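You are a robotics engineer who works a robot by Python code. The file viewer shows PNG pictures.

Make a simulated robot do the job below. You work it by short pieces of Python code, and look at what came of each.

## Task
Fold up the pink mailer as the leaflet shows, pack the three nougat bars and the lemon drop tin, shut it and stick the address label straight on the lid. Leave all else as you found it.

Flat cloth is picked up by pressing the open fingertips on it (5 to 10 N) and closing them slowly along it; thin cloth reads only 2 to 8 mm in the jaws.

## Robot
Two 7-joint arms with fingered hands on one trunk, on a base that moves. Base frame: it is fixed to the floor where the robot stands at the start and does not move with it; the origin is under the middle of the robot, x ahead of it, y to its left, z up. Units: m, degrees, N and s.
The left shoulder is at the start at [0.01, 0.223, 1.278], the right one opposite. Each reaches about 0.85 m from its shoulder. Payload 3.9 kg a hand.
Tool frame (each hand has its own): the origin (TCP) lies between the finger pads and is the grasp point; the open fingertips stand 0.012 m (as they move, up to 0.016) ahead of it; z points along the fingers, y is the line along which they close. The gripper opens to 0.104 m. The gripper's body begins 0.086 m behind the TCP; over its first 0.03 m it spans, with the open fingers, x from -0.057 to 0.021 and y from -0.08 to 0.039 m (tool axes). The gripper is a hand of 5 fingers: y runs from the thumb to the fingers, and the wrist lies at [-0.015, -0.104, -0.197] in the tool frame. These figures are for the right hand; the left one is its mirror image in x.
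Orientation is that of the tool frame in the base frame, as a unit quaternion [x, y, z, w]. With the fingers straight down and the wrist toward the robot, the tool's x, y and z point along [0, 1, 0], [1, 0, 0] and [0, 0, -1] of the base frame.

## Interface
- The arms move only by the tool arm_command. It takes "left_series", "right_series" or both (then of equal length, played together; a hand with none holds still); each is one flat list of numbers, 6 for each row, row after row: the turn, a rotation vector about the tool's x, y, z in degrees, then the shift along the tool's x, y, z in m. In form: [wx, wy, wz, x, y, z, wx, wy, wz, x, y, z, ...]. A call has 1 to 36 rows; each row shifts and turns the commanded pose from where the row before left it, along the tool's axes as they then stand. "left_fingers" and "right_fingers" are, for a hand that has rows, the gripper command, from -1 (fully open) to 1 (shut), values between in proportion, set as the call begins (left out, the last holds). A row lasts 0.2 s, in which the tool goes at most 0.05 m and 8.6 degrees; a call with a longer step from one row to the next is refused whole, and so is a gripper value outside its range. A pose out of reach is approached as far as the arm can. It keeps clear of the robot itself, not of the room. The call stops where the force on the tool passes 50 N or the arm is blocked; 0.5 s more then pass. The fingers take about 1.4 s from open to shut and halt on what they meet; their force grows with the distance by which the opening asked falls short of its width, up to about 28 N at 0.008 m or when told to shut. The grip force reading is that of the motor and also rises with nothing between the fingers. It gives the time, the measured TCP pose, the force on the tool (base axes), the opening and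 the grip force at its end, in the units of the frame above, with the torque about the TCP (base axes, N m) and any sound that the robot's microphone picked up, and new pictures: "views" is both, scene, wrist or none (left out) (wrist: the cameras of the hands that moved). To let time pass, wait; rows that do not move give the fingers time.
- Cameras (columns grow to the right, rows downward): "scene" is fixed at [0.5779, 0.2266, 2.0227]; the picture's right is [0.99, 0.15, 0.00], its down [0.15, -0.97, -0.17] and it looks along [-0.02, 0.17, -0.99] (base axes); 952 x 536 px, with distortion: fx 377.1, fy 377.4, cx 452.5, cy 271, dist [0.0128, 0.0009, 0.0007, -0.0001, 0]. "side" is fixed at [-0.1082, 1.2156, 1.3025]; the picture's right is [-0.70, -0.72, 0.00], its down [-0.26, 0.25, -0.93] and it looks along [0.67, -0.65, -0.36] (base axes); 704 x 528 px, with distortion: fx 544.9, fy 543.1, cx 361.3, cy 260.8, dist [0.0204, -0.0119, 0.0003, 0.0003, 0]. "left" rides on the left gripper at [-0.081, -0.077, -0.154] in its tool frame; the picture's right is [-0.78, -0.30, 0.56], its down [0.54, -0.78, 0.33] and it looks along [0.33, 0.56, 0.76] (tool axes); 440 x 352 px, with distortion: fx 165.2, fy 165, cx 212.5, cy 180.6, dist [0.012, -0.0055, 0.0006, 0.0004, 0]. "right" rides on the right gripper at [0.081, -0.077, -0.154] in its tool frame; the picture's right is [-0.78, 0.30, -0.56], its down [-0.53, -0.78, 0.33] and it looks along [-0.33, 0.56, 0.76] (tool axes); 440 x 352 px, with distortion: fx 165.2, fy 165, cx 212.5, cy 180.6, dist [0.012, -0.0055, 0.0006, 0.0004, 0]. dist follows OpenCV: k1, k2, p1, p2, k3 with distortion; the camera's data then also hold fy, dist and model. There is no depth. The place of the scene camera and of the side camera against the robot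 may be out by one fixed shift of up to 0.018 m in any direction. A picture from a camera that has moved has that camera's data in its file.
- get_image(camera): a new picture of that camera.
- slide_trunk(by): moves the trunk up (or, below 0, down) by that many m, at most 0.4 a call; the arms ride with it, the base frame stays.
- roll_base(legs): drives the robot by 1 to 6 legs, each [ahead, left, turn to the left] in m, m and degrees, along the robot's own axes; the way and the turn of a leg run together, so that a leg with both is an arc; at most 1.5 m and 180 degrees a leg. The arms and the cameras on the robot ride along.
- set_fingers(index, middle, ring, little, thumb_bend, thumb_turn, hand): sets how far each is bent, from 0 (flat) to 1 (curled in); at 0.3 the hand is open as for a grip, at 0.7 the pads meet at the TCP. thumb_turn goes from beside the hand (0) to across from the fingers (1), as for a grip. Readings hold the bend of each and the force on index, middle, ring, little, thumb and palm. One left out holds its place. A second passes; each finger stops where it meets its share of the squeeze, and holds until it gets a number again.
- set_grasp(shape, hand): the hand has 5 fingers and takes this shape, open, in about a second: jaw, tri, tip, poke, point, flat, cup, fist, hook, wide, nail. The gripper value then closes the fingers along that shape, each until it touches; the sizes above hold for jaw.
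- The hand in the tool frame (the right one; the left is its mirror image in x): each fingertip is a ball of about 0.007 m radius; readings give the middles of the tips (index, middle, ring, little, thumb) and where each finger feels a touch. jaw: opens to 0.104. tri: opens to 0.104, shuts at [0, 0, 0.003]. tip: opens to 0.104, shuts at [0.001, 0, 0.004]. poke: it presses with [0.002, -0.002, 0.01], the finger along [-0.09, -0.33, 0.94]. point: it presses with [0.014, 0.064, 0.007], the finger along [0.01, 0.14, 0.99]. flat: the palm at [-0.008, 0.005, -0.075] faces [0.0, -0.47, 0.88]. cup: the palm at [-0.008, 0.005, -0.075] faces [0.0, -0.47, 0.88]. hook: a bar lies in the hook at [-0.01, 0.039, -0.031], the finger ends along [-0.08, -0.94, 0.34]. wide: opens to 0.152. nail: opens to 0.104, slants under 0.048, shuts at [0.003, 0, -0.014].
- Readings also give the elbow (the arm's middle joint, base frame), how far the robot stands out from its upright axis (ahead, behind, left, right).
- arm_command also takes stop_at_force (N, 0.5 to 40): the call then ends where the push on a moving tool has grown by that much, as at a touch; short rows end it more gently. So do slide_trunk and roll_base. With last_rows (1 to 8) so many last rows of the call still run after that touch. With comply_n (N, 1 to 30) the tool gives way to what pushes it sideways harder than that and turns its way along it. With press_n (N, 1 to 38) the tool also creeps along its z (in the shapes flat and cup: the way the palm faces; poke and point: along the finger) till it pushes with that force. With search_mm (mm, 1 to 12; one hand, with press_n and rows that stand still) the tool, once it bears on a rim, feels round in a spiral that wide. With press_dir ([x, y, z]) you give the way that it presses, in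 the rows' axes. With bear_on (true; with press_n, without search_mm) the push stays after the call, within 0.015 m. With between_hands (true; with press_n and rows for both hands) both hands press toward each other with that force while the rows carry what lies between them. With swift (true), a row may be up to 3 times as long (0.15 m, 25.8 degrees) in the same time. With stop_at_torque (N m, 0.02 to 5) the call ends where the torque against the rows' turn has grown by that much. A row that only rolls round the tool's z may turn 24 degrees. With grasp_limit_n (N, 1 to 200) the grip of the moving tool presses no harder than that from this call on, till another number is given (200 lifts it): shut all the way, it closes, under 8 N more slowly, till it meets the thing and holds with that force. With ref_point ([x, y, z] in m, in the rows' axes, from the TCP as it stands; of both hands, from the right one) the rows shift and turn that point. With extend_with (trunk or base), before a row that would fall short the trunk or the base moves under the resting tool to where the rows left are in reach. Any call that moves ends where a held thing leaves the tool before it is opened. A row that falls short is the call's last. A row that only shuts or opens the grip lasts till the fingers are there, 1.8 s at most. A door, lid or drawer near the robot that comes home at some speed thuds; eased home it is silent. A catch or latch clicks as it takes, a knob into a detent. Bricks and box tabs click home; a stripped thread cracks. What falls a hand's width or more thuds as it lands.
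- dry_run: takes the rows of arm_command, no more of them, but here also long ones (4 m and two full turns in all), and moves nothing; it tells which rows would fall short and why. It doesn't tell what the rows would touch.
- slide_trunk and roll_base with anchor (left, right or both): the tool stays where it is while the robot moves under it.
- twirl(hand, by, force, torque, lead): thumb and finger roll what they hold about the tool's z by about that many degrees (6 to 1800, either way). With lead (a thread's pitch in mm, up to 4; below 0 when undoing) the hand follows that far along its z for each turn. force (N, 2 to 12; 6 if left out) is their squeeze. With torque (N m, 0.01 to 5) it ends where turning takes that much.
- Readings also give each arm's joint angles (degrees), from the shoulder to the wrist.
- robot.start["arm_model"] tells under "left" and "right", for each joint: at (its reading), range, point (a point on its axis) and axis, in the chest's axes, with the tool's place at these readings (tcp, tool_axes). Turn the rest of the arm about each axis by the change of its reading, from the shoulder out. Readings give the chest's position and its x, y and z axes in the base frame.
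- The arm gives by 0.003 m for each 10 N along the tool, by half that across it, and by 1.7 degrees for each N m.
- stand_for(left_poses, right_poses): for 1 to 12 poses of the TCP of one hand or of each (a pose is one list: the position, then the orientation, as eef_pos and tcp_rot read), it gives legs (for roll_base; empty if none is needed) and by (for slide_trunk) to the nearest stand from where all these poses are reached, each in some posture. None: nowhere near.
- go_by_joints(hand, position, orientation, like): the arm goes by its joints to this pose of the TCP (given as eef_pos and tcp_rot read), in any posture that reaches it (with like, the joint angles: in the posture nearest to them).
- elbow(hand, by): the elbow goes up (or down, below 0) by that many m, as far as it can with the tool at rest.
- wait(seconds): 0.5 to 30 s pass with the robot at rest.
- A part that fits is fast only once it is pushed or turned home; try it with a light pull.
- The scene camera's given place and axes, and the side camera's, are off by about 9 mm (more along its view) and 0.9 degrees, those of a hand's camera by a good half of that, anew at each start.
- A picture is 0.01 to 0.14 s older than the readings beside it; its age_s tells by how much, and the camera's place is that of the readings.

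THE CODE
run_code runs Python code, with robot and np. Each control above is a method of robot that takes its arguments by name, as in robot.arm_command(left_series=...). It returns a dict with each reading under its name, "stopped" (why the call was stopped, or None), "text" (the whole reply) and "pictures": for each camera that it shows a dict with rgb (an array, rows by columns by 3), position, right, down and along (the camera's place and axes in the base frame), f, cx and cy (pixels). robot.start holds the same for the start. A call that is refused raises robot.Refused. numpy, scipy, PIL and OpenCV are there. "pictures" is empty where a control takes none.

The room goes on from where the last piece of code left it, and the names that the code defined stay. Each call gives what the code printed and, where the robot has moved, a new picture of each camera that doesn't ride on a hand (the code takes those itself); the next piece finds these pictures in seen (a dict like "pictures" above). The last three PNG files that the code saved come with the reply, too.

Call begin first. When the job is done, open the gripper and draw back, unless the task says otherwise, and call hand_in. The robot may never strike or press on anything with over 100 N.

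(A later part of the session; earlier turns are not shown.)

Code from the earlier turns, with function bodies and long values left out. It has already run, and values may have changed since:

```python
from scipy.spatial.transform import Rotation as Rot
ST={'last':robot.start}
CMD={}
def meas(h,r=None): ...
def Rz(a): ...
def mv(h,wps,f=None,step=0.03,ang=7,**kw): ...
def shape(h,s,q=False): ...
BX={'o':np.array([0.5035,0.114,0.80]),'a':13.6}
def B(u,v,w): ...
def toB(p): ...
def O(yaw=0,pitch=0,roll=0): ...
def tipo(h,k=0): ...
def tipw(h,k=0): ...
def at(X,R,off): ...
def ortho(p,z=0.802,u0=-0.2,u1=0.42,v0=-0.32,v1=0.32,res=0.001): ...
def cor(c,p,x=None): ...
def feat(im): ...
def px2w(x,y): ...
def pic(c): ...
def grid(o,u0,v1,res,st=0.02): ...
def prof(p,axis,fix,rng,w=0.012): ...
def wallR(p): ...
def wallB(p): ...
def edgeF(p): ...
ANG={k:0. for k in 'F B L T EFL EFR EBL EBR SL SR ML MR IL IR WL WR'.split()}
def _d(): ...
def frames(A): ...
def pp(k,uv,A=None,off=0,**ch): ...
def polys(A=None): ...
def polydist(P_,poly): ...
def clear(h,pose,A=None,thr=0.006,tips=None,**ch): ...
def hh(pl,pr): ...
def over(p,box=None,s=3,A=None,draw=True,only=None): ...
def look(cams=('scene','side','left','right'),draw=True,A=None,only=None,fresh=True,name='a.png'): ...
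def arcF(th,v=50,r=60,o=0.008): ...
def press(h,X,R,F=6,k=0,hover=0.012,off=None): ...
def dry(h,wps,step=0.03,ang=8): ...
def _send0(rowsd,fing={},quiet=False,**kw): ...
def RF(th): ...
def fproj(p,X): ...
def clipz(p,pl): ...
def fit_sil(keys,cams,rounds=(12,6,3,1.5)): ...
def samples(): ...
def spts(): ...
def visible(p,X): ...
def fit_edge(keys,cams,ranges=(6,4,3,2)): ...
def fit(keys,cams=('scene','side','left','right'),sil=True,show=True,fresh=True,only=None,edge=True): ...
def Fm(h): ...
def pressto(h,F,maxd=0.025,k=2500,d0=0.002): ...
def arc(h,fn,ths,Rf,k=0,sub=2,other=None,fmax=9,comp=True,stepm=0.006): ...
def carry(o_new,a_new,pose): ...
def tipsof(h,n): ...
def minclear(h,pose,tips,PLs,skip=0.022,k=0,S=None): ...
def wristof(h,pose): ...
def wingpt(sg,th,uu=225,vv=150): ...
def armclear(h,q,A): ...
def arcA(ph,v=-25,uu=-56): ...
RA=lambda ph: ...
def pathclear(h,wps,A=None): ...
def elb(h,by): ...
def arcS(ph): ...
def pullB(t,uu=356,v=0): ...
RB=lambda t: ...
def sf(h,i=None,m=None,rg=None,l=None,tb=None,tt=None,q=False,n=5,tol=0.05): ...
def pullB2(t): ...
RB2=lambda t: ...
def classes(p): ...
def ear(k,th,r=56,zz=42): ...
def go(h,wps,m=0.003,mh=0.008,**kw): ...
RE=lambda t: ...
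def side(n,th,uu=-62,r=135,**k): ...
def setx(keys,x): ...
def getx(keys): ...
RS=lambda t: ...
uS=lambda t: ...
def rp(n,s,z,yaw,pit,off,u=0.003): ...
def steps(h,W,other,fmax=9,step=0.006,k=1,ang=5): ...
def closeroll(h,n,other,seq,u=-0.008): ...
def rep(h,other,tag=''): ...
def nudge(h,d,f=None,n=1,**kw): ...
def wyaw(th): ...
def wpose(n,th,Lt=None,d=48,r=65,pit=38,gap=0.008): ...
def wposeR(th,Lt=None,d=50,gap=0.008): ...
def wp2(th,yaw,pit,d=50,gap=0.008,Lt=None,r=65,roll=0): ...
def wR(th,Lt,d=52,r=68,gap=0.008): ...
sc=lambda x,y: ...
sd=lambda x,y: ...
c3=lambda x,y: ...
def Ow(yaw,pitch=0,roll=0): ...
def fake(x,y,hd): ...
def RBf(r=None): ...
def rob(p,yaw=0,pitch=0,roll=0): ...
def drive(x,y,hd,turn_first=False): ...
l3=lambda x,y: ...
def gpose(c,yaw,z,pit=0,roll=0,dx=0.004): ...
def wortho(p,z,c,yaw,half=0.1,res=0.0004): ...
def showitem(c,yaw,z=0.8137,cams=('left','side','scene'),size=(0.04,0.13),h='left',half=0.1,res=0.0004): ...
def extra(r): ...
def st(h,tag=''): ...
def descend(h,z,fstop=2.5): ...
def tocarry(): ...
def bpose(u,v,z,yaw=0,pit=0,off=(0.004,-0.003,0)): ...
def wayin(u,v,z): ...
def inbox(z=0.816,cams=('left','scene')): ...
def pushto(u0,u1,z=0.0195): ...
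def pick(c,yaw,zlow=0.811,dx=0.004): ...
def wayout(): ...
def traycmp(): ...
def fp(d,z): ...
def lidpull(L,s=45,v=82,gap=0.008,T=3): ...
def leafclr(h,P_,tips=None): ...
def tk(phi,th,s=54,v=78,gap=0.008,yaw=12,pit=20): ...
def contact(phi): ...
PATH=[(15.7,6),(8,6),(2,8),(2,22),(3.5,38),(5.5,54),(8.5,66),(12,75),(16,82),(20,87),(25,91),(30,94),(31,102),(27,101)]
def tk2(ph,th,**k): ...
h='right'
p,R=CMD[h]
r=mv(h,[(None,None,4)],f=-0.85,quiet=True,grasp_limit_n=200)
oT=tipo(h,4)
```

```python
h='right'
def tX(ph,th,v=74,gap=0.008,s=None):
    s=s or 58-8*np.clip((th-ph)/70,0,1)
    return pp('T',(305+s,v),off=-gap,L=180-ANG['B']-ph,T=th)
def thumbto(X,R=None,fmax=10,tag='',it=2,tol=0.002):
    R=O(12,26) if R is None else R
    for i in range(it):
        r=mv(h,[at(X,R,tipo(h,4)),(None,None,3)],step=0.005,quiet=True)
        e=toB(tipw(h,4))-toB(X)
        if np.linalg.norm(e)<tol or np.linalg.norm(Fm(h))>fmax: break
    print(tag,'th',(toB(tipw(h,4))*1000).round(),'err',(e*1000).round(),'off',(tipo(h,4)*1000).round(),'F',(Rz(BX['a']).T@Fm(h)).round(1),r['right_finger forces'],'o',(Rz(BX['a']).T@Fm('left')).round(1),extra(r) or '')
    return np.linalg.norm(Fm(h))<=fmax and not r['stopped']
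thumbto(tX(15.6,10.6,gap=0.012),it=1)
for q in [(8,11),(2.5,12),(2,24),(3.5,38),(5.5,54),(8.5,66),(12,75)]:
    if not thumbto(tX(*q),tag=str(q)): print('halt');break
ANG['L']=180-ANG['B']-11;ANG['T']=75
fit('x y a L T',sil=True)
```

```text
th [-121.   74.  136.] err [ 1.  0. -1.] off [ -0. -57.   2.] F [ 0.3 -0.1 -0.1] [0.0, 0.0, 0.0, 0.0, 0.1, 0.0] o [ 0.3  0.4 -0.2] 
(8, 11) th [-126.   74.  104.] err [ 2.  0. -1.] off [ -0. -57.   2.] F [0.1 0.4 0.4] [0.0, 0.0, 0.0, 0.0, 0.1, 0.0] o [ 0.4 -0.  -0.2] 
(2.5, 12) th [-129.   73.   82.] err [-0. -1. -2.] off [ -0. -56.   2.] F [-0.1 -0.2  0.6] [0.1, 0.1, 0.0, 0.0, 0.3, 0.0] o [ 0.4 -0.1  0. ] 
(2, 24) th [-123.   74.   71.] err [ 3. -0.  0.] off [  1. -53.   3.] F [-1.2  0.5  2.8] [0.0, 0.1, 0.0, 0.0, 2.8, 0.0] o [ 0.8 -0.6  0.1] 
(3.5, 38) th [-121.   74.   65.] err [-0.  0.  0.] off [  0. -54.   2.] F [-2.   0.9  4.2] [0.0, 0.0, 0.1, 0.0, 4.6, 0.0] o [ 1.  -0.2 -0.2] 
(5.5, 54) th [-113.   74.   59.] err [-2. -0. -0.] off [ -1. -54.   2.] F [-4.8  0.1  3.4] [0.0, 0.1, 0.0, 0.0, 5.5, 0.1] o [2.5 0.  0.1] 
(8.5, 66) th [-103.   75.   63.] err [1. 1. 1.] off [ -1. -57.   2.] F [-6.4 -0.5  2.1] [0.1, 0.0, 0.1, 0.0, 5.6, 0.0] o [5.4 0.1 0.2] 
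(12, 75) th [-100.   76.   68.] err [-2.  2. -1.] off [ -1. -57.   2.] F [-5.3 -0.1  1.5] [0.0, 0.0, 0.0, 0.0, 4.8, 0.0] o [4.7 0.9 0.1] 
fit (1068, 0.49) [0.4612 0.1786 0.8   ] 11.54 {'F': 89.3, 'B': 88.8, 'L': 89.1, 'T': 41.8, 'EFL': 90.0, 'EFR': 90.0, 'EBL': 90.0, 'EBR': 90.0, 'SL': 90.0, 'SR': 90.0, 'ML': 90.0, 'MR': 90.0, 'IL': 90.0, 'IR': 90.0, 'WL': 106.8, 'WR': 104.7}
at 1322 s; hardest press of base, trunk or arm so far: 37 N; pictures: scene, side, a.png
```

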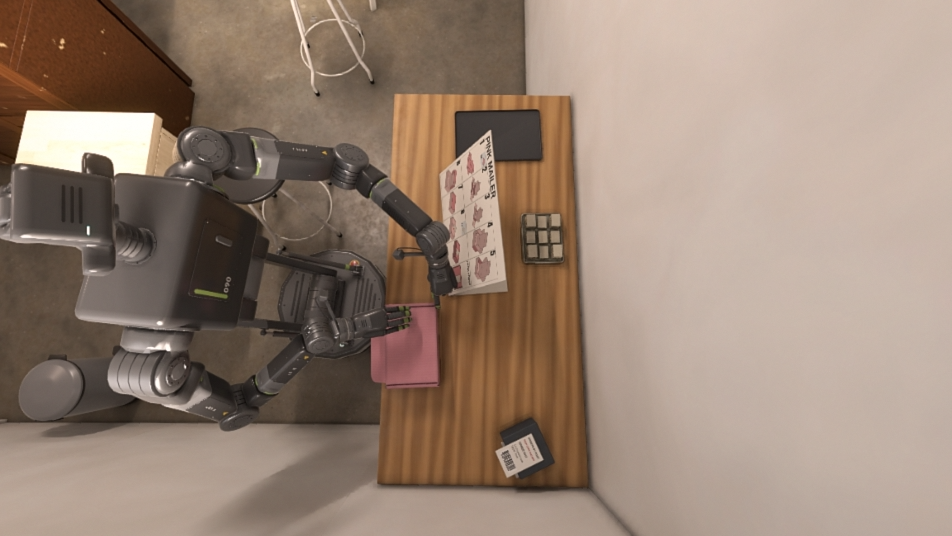

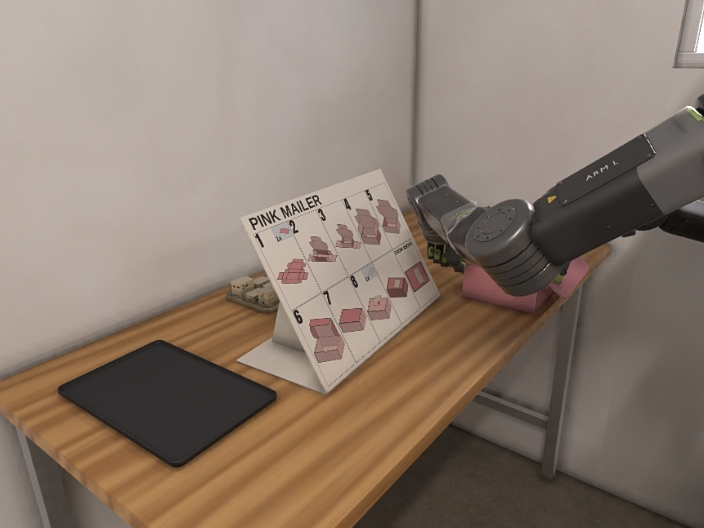

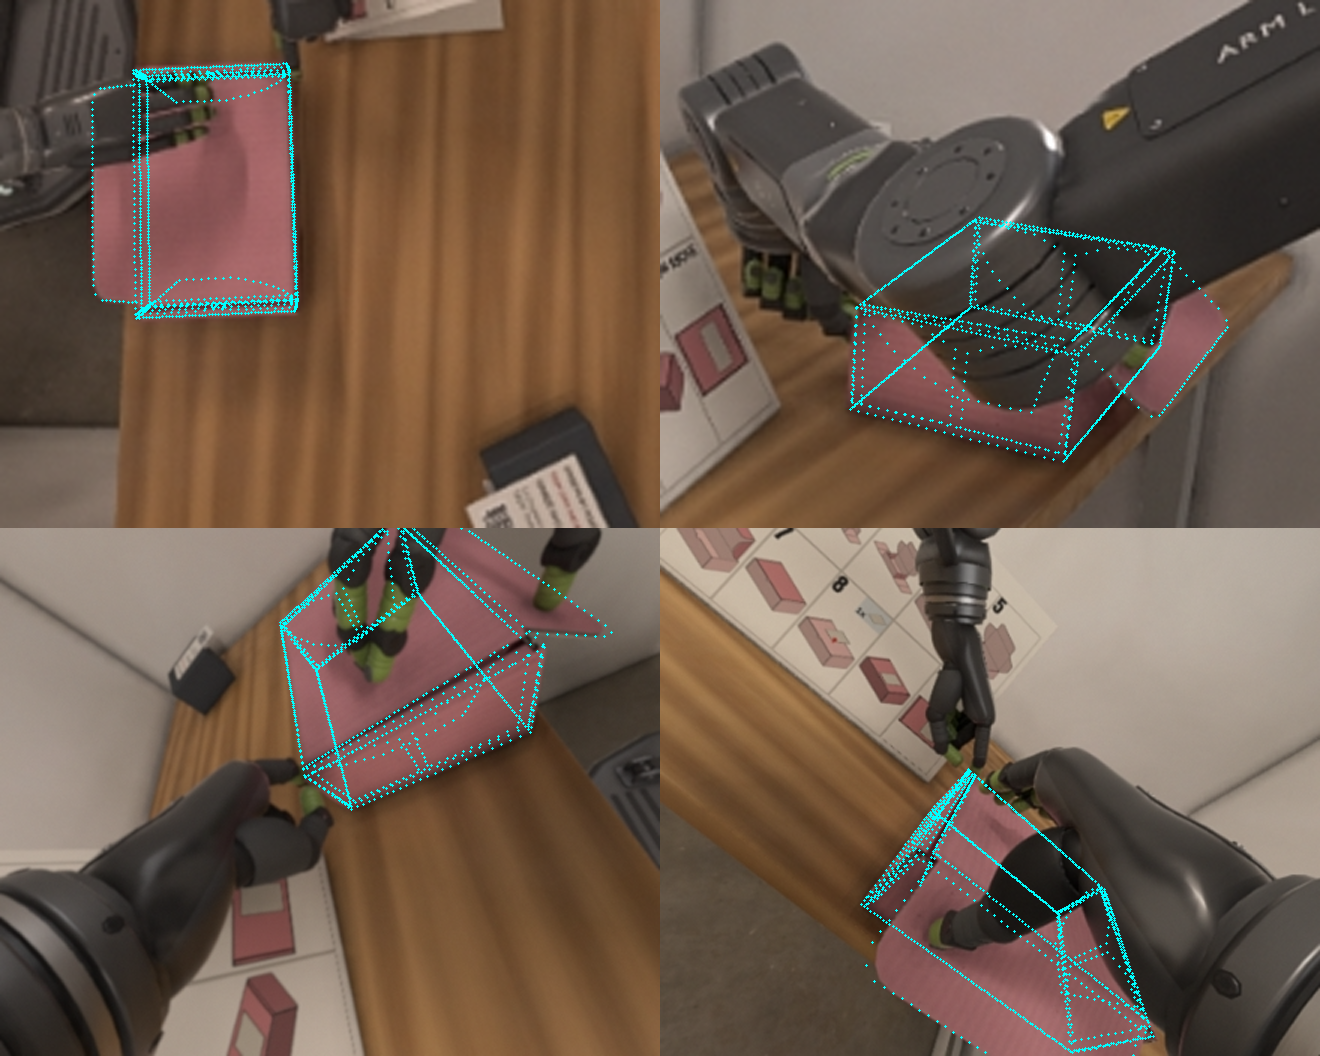

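```python
h='right'
def tX(ph,th,v=74,gap=0.008,s=None):
    s=s or 58-4*np.clip((th-ph-40)/30,0,1)
    return pp('T',(305+s,v),off=-gap,L=180-ANG['B']-ph,T=th)
for q in [(3,40),(4,50),(5.5,60),(8,71),(12,80)]:
    if not thumbto(tX(*q),tag=str(q),fmax=11): print('halt');break
ANG['L']=180-ANG['B']-10;ANG['T']=75
fit('x y a L T',sil=True)
```

```text
(3, 40) th [-123.   77.   58.] err [-0.  3. -0.] off [  3. -52.   3.] F [-0.6  0.1  2.7] [0.0, 0.0, 0.0, 0.1, 2.7, 0.0] o [ 2.5  0.8 -0.2] 
(4, 50) th [-118.   75.   53.] err [-1.  1. -1.] off [  1. -53.   3.] F [-2.2  1.9  3.9] [0.0, 0.0, 0.0, 0.0, 4.3, 0.0] o [2.1 0.4 0.3] 
(5.5, 60) th [-110.   73.   52.] err [-1. -1. -0.] off [ -0. -56.   2.] F [-4.5 -1.3  2.1] [0.0, 0.0, 0.0, 0.1, 4.5, 0.0] o [ 3.2  0.6 -0.2] 
(8, 71) th [-105.   73.   53.] err [-3. -1. -2.] off [  1. -58.   2.] F [-5.6  0.5  0.5] [0.1, 0.0, 0.0, 0.0, 4.9, 0.0] o [ 5.   0.5 -0.2] 
(12, 80) th [-95.  75.  62.] err [ 1.  1. -1.] off [  0. -56.   2.] F [-4.7 -2.6  1.3] [0.0, 0.1, 0.1, 0.0, 4.4, 0.0] o [ 5.6  1.2 -0.5] 
fit (1088, 0.49) [0.4683 0.1784 0.8   ] 14.62 {'F': 89.3, 'B': 88.8, 'L': 89.6, 'T': 54.7, 'EFL': 90.0, 'EFR': 90.0, 'EBL': 90.0, 'EBR': 90.0, 'SL': 90.0, 'SR': 90.0, 'ML': 90.0, 'MR': 90.0, 'IL': 90.0, 'IR': 90.0, 'WL': 106.8, 'WR': 104.7}
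at 1334 s; hardest press of base, trunk or arm so far: 37 N; pictures: scene, side, a.png
```

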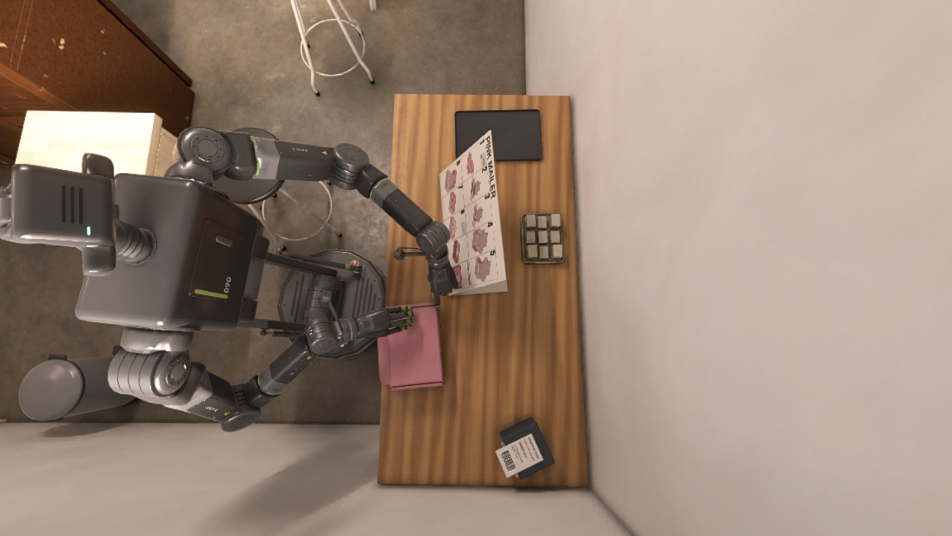

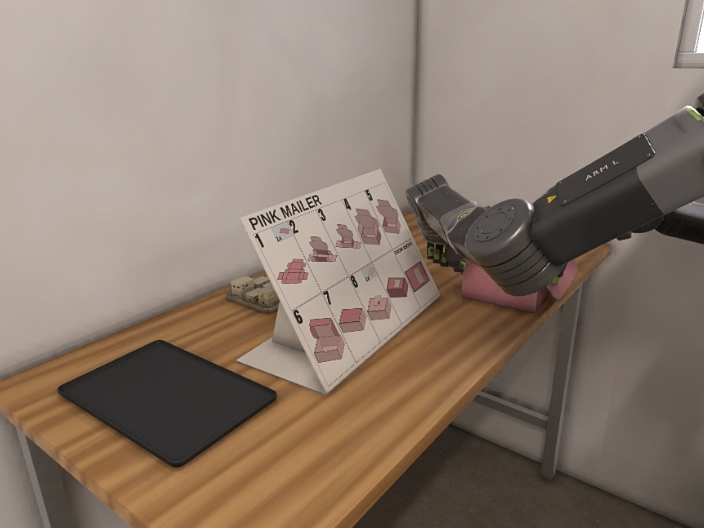

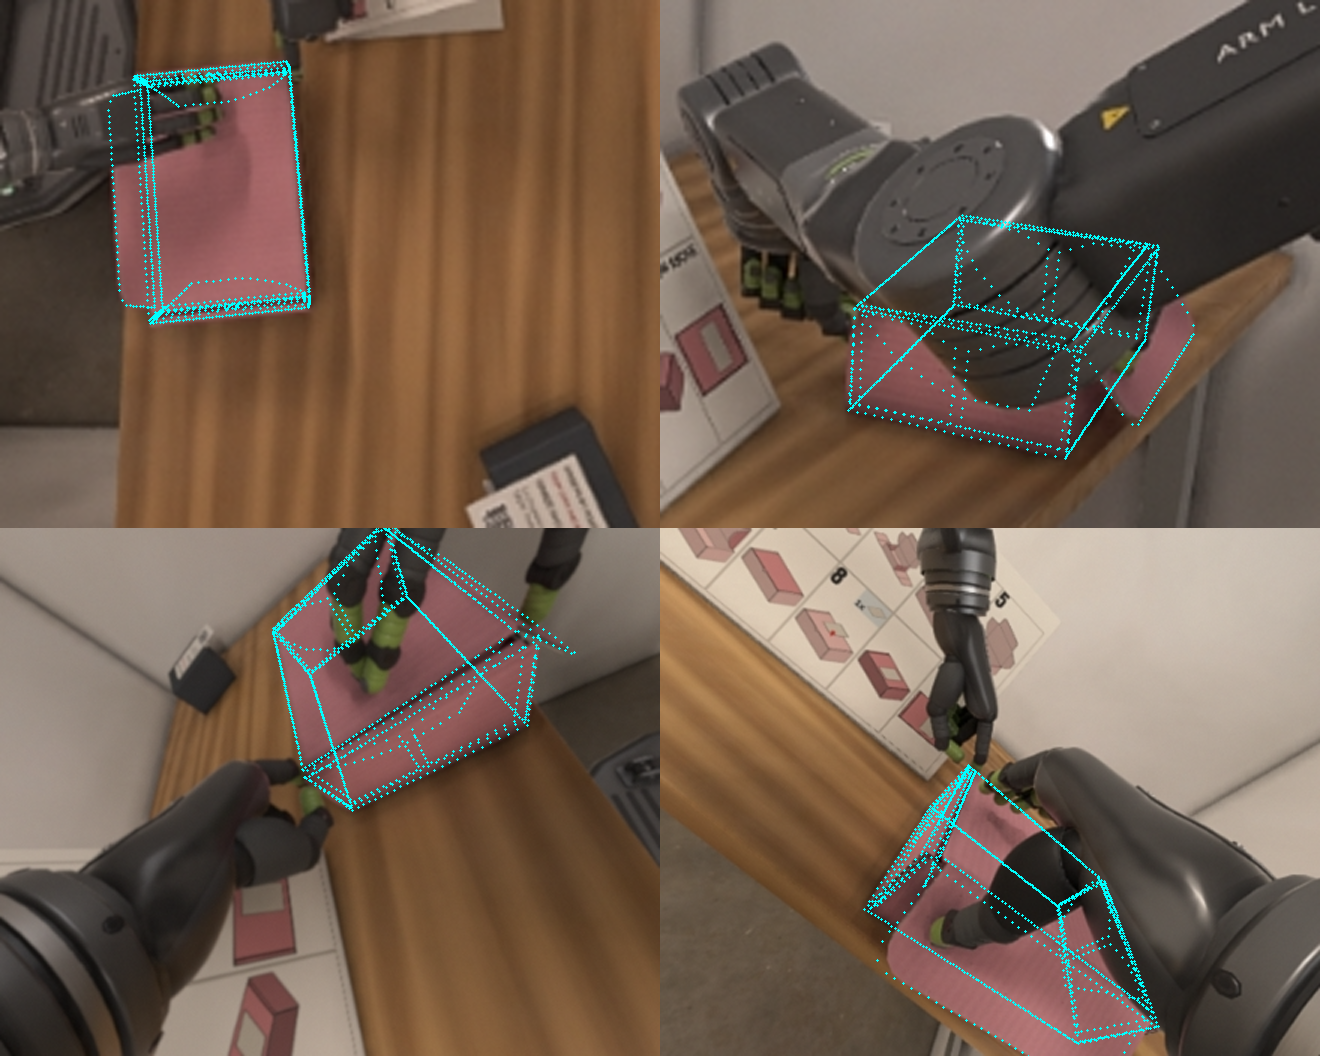

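```python
h='right'
print(toB(tipw('left',0)),toB(tipw(h,4)))
for q in [(2,49),(2,58),(3,68)]:
    if not thumbto(tX(*q,v=91,s=58),tag=str(q),fmax=11): print('halt');break
ANG['L']=180-ANG['B']-3;ANG['T']=66
fit('x y a F B L T',sil=True)
```

```text
[0.0848 0.1077 0.0542] [-0.0978  0.0819  0.0618]
(2, 49) th [-114.   92.   47.] err [ 2.  1. -0.] off [  1. -53.   2.] F [-1.1 -0.1  2.5] [0.1, 0.0, 0.1, 0.0, 2.7, 0.1] o [2.7 1.  0.1] 
(2, 58) th [-111.   94.   45.] err [-0.  3.  4.] off [  1. -53.   2.] F [-6.   0.4 10.5] [0.0, 2.8, 0.1, 0.1, 8.4, 0.1] o [ 3.9  0.2 -0.8] 
halt
fit (1033, 0.51) [0.4664 0.1788 0.8   ] 14.56 {'F': 94.5, 'B': 89.3, 'L': 88.6, 'T': 57.1, 'EFL': 90.0, 'EFR': 90.0, 'EBL': 90.0, 'EBR': 90.0, 'SL': 90.0, 'SR': 90.0, 'ML': 90.0, 'MR': 90.0, 'IL': 90.0, 'IR': 90.0, 'WL': 106.8, 'WR': 104.7}
at 1340 s; hardest press of base, trunk or arm so far: 37 N; pictures: scene, side, a.png
```

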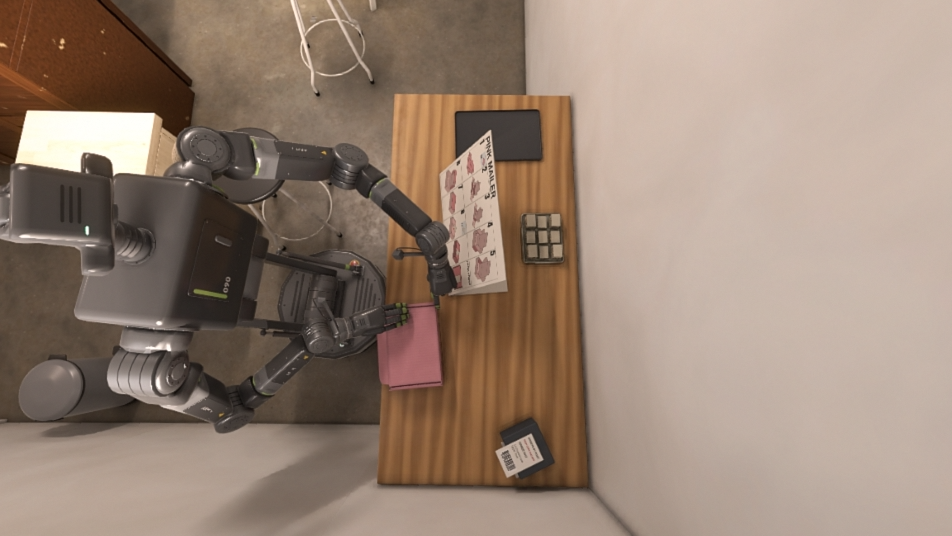

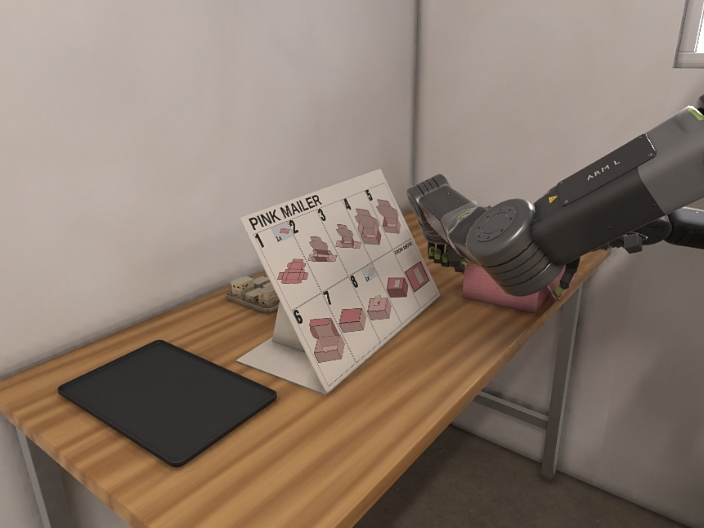

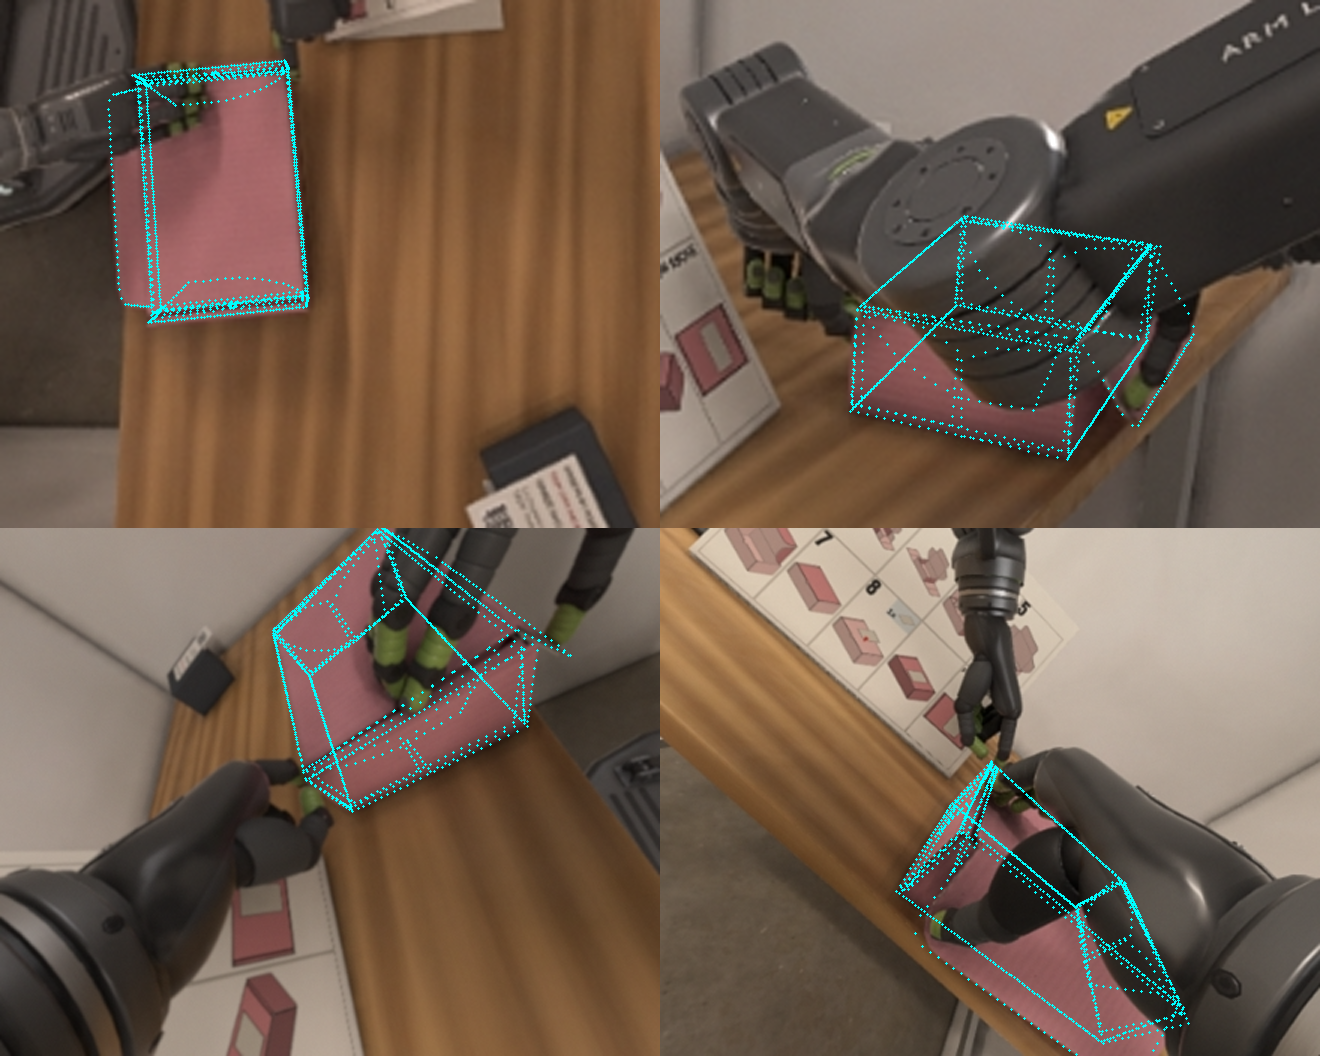

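```python
h='right';ANG['F']=91;ANG['B']=89.3
Rt_=O(10,34)
def NT(alpha):
    F_=Rz(BX['a']).T@Fm(h);a=np.radians(alpha);N=-F_[0]*np.sin(a)+F_[2]*np.cos(a);T_=-(F_[0]*np.cos(a)+F_[2]*np.sin(a));return round(N,1),round(T_,1)
X0_=tipw(h,4)
thumbto(X0_+[0,0,0.002],R=Rt_,tag='tilt',it=1,fmax=14);print(NT(55))
for q in [(3.5,61),(5,69),(8,76)]:
    ok=thumbto(tX(*q,v=91,s=56),R=Rt_,tag=str(q),fmax=10);print('   N,Tup',NT(q[1]-q[0]))
    if not ok: print('halt');break
ANG['L']=180-ANG['B']-6;ANG['T']=72
fit('x y a L T',sil=True)
```

```text
tilt th [-112.   91.   46.] err [-3. -2. -1.] off [  1. -54.   1.] F [-3.2 -0.3  1.7] [0.0, 0.0, 0.1, 0.0, 3.7, 0.0] o [ 3.3  0.4 -0.2] 
(np.float64(3.6), np.float64(0.4))
(3.5, 61) th [-109.   93.   46.] err [-1.  2.  0.] off [  1. -54.   1.] F [-4.  -0.5  3.6] [0.1, 0.1, 0.0, 0.0, 5.4, 0.0] o [3.6 0.5 0.1] 
   N,Tup (np.float64(5.3), np.float64(-0.9))
(5, 69) th [-106.   91.   44.] err [-2. -0. -1.] off [  0. -57.   2.] F [-6.3  0.2  3.1] [0.0, 0.1, 0.0, 0.0, 7.3, 0.1] o [ 4.9  0.  -0.6] 
   N,Tup (np.float64(7.1), np.float64(-0.0))
(8, 76) th [-100.   92.   48.] err [-1.  1. -2.] off [ -0. -57.   1.] F [-5.8  0.2  1. ] [0.0, 0.0, 0.0, 0.0, 5.5, 0.1] o [ 5.5  0.2 -0.2] 
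   N,Tup (np.float64(5.7), np.float64(1.2))
fit (1082, 0.5) [0.4682 0.1787 0.8   ] 14.91 {'F': 91.0, 'B': 89.3, 'L': 86.9, 'T': 62.7, 'EFL': 90.0, 'EFR': 90.0, 'EBL': 90.0, 'EBR': 90.0, 'SL': 90.0, 'SR': 90.0, 'ML': 90.0, 'MR': 90.0, 'IL': 90.0, 'IR': 90.0, 'WL': 106.8, 'WR': 104.7}
at 1350 s; hardest press of base, trunk or arm so far: 37 N; pictures: scene, side, a.png
```

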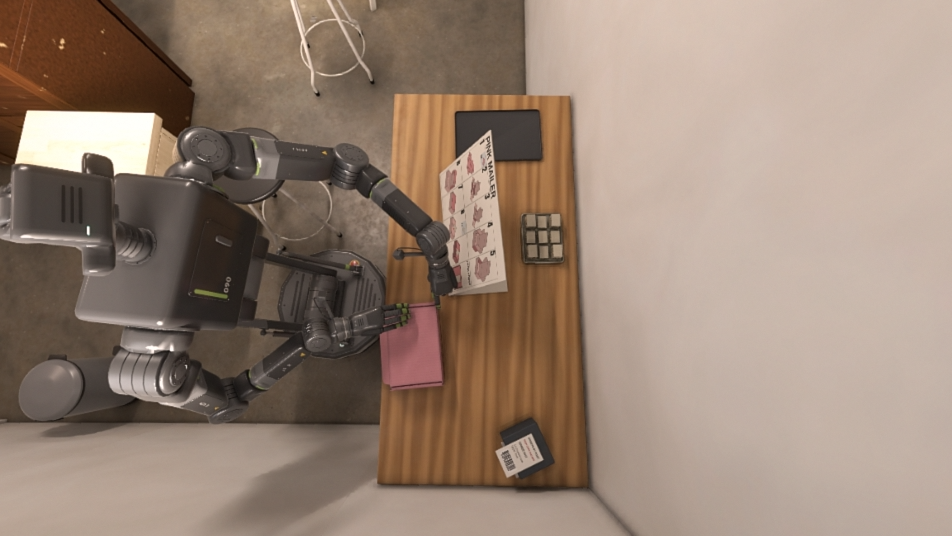

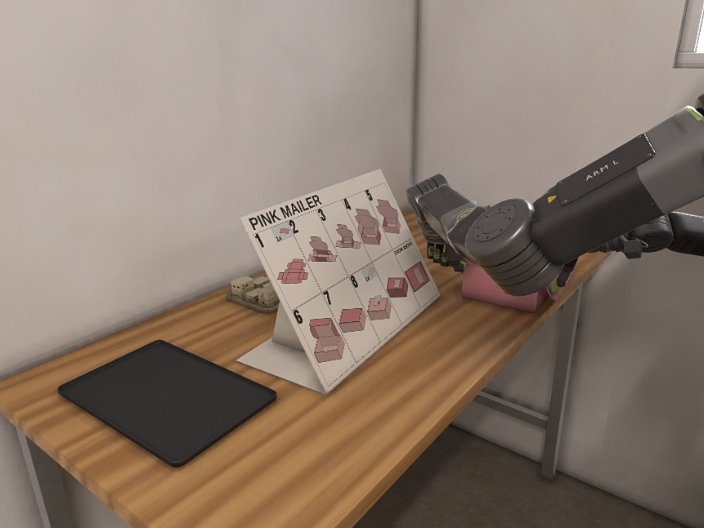

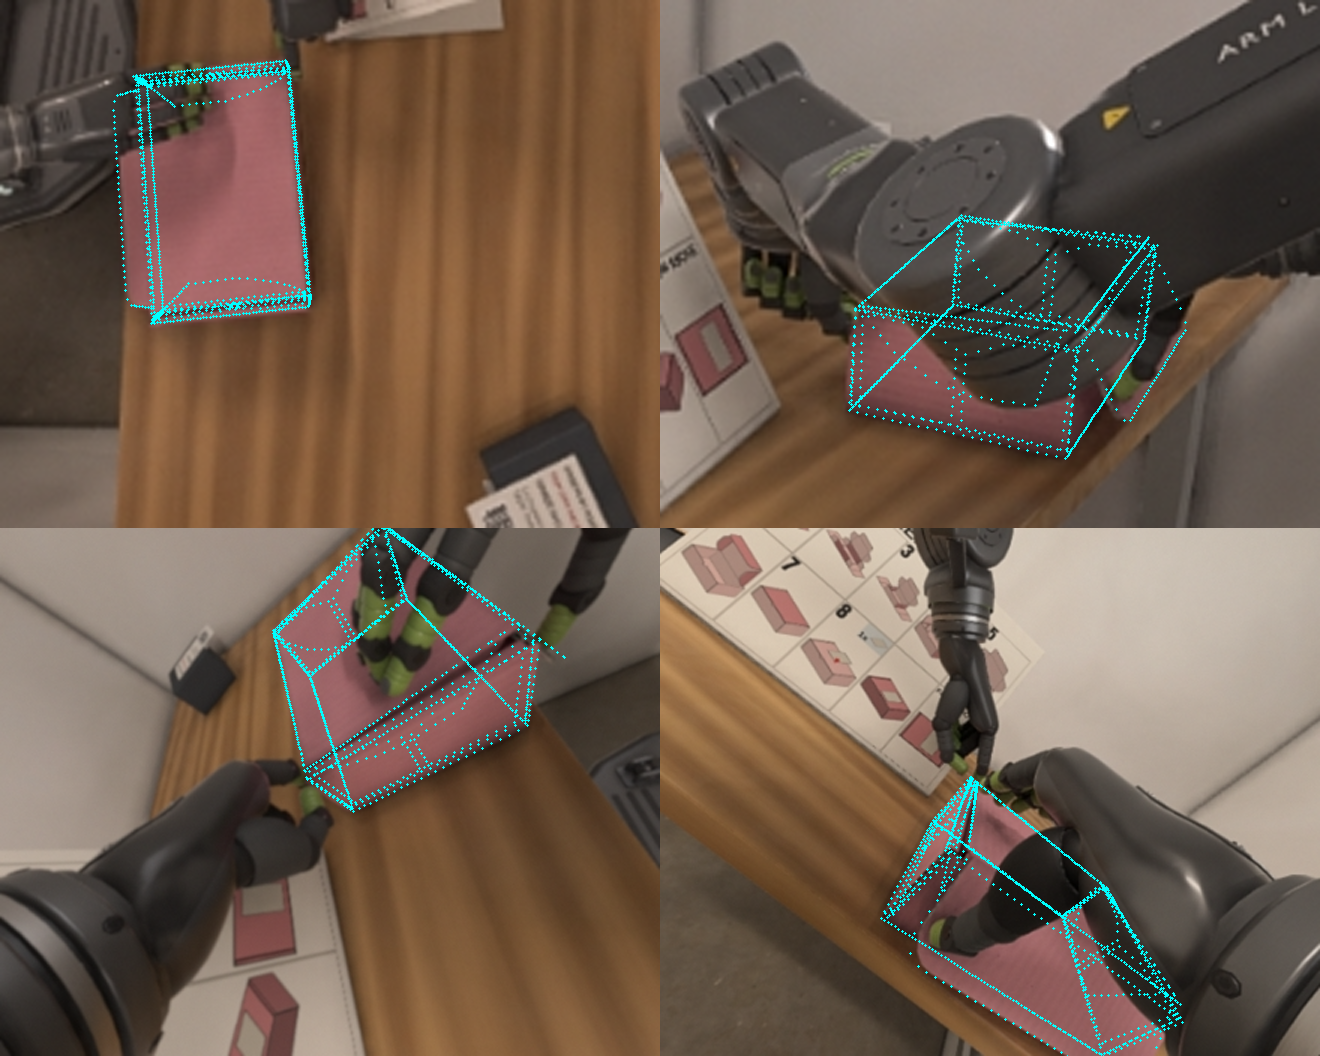

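```python
import inspect
look(draw=False,name='b.png')
look(draw=True,fresh=False,name='a.png')
st('right','R');st('left','L')
for ph in (0,4,8,12,16,20,24,28,30): print(ph,contact(ph))
```

```text
R pos [0.3897, 0.2619, 0.8804] F [-5.6 -1.3  1. ] ff [0.0, 0.0, 0.0, 0.0, 5.5, 0.1] gap 0.0902 tipz [np.float64(0.9071), np.float64(0.9061), np.float64(0.9103), np.float64(0.8485)] 
L pos [0.5117, 0.3641, 0.8536] F [ 5.2  1.6 -0.2] ff [5.7, 0.0, 0.0, 0.0, 0.0, 0.0] gap 0.096 tipz [np.float64(0.8532), np.float64(0.911), np.float64(0.917), np.float64(0.881)] 
0 (np.float64(0.0), 5)
4 (np.float64(62.5), 11)
8 (np.float64(79.0), 21)
12 (np.float64(86.0), 32)
16 (np.float64(90.5), 42)
20 (np.float64(94.0), 53)
24 (np.float64(97.0), 63)
28 (np.float64(99.75), 73)
30 (np.float64(101.0), 78)
at 1350 s; hardest press of base, trunk or arm so far: 37 N; pictures: b.png, a.png
```

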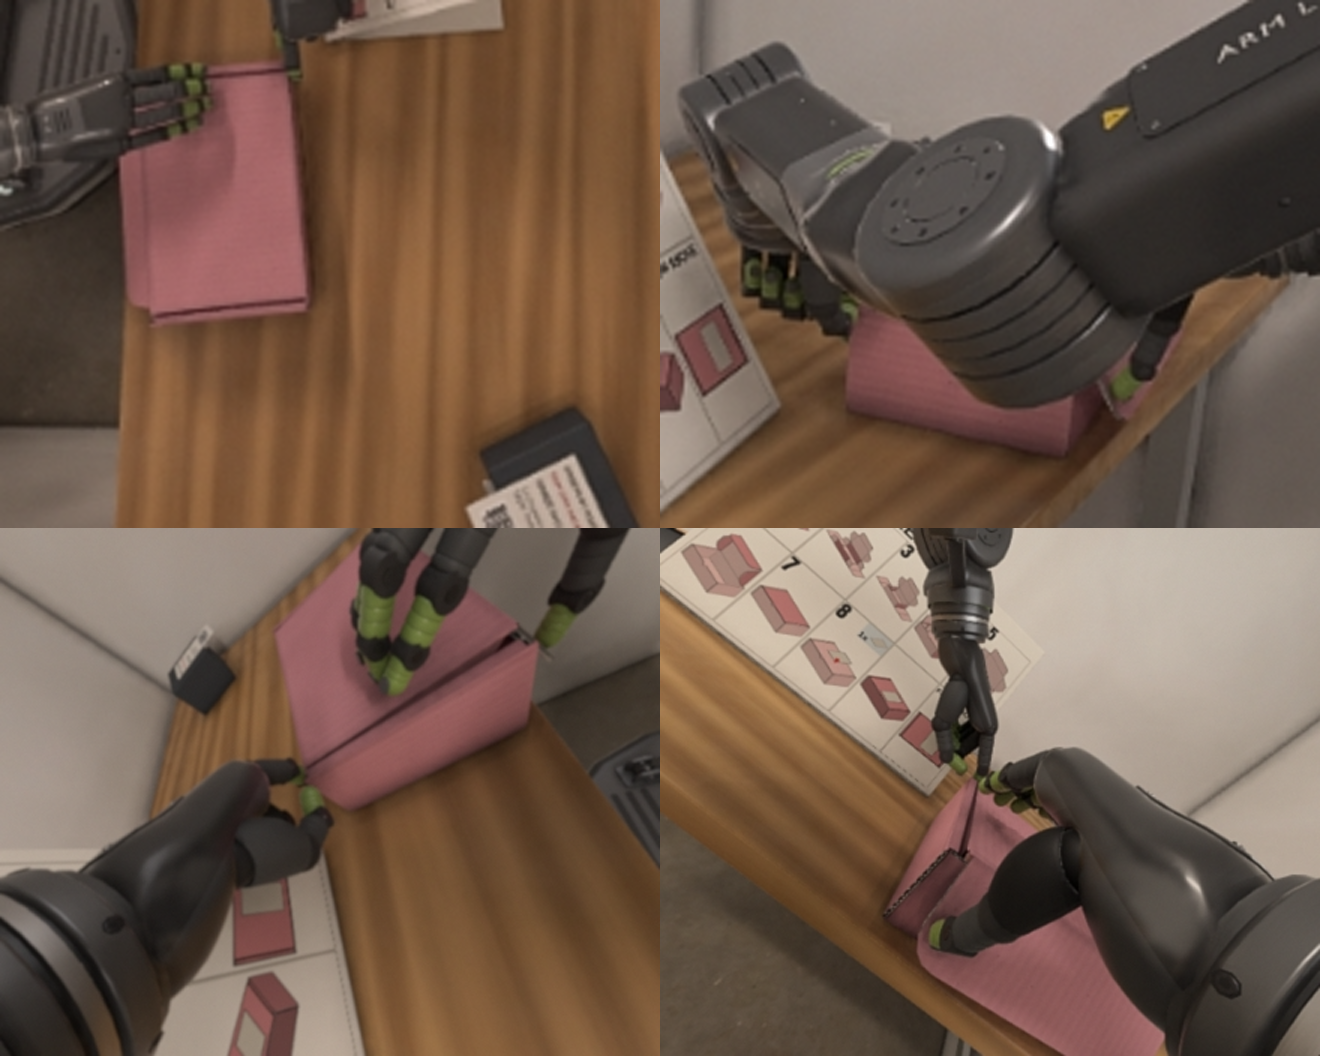

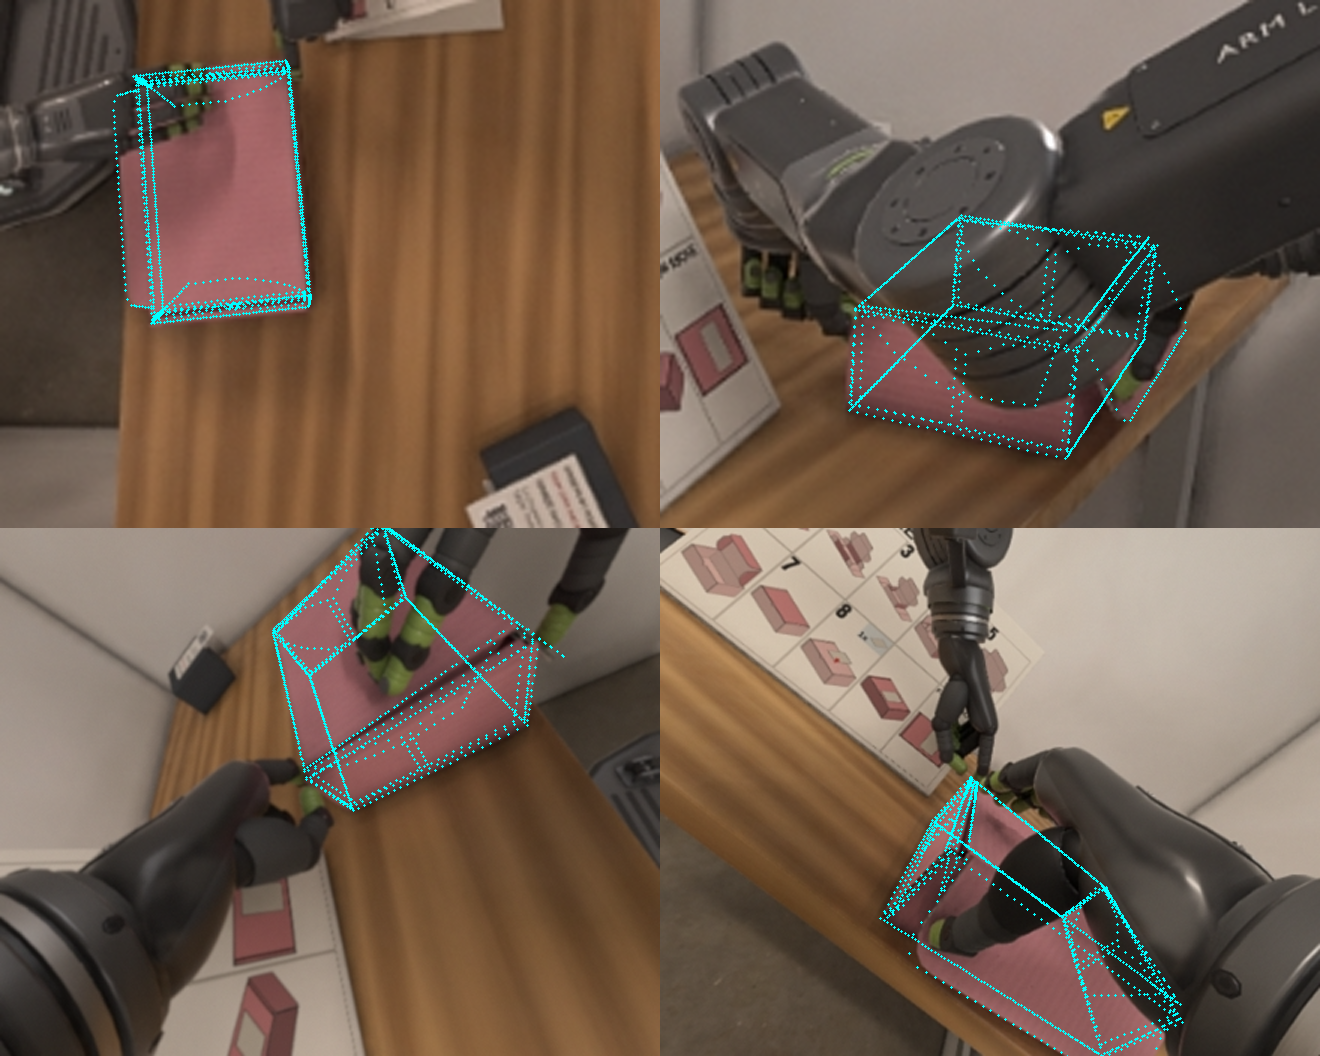

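```python
h='right'
print(toB(tipw(h,4)), toB(tX(4,63,v=91,s=55)))
for ph,th in ((5,67),(6,71),(8,76)):
    ok=thumbto(tX(ph,th,v=91,s=55),R=Rt_,tag=f'{ph},{th}')
    print(NT(th-ph))
    if not ok: break
fit('x y a L T',sil=True)
print(180-ANG['B']-ANG['L'])
```

```text
[-0.1012  0.0927  0.0485] [-0.1069  0.091   0.0464]
5,67 th [-104.   93.   48.] err [0. 2. 0.] off [ -0. -54.   2.] F [-3.   0.2  2.8] [0.1, 0.1, 0.1, 0.1, 3.7, 0.0] o [4.6 0.5 0.4] 
(np.float64(4.0), np.float64(-1.1))
6,71 th [-102.   92.   48.] err [-1.  1. -0.] off [  1. -55.   2.] F [-4.4  0.2  3.2] [0.0, 0.0, 0.0, 0.1, 4.9, 0.0] o [ 4.   0.3 -0. ] 
(np.float64(5.4), np.float64(-1.0))
8,76 th [-98.  91.  50.] err [ 1. -0. -2.] off [ -1. -55.   2.] F [-4.7  0.5 -0.5] [0.0, 0.0, 0.0, 0.1, 3.8, 0.0] o [ 5.  -0.3  0.1] 
(np.float64(4.1), np.float64(2.2))
fit (1048, 0.54) [0.4689 0.1781 0.8   ] 15.1 {'F': 91.0, 'B': 89.3, 'L': 85.0, 'T': 70.0, 'EFL': 90.0, 'EFR': 90.0, 'EBL': 90.0, 'EBR': 90.0, 'SL': 90.0, 'SR': 90.0, 'ML': 90.0, 'MR': 90.0, 'IL': 90.0, 'IR': 90.0, 'WL': 106.8, 'WR': 104.7}
5.685203996096476
at 1358 s; hardest press of base, trunk or arm so far: 37 N; pictures: scene, side, a.png
```

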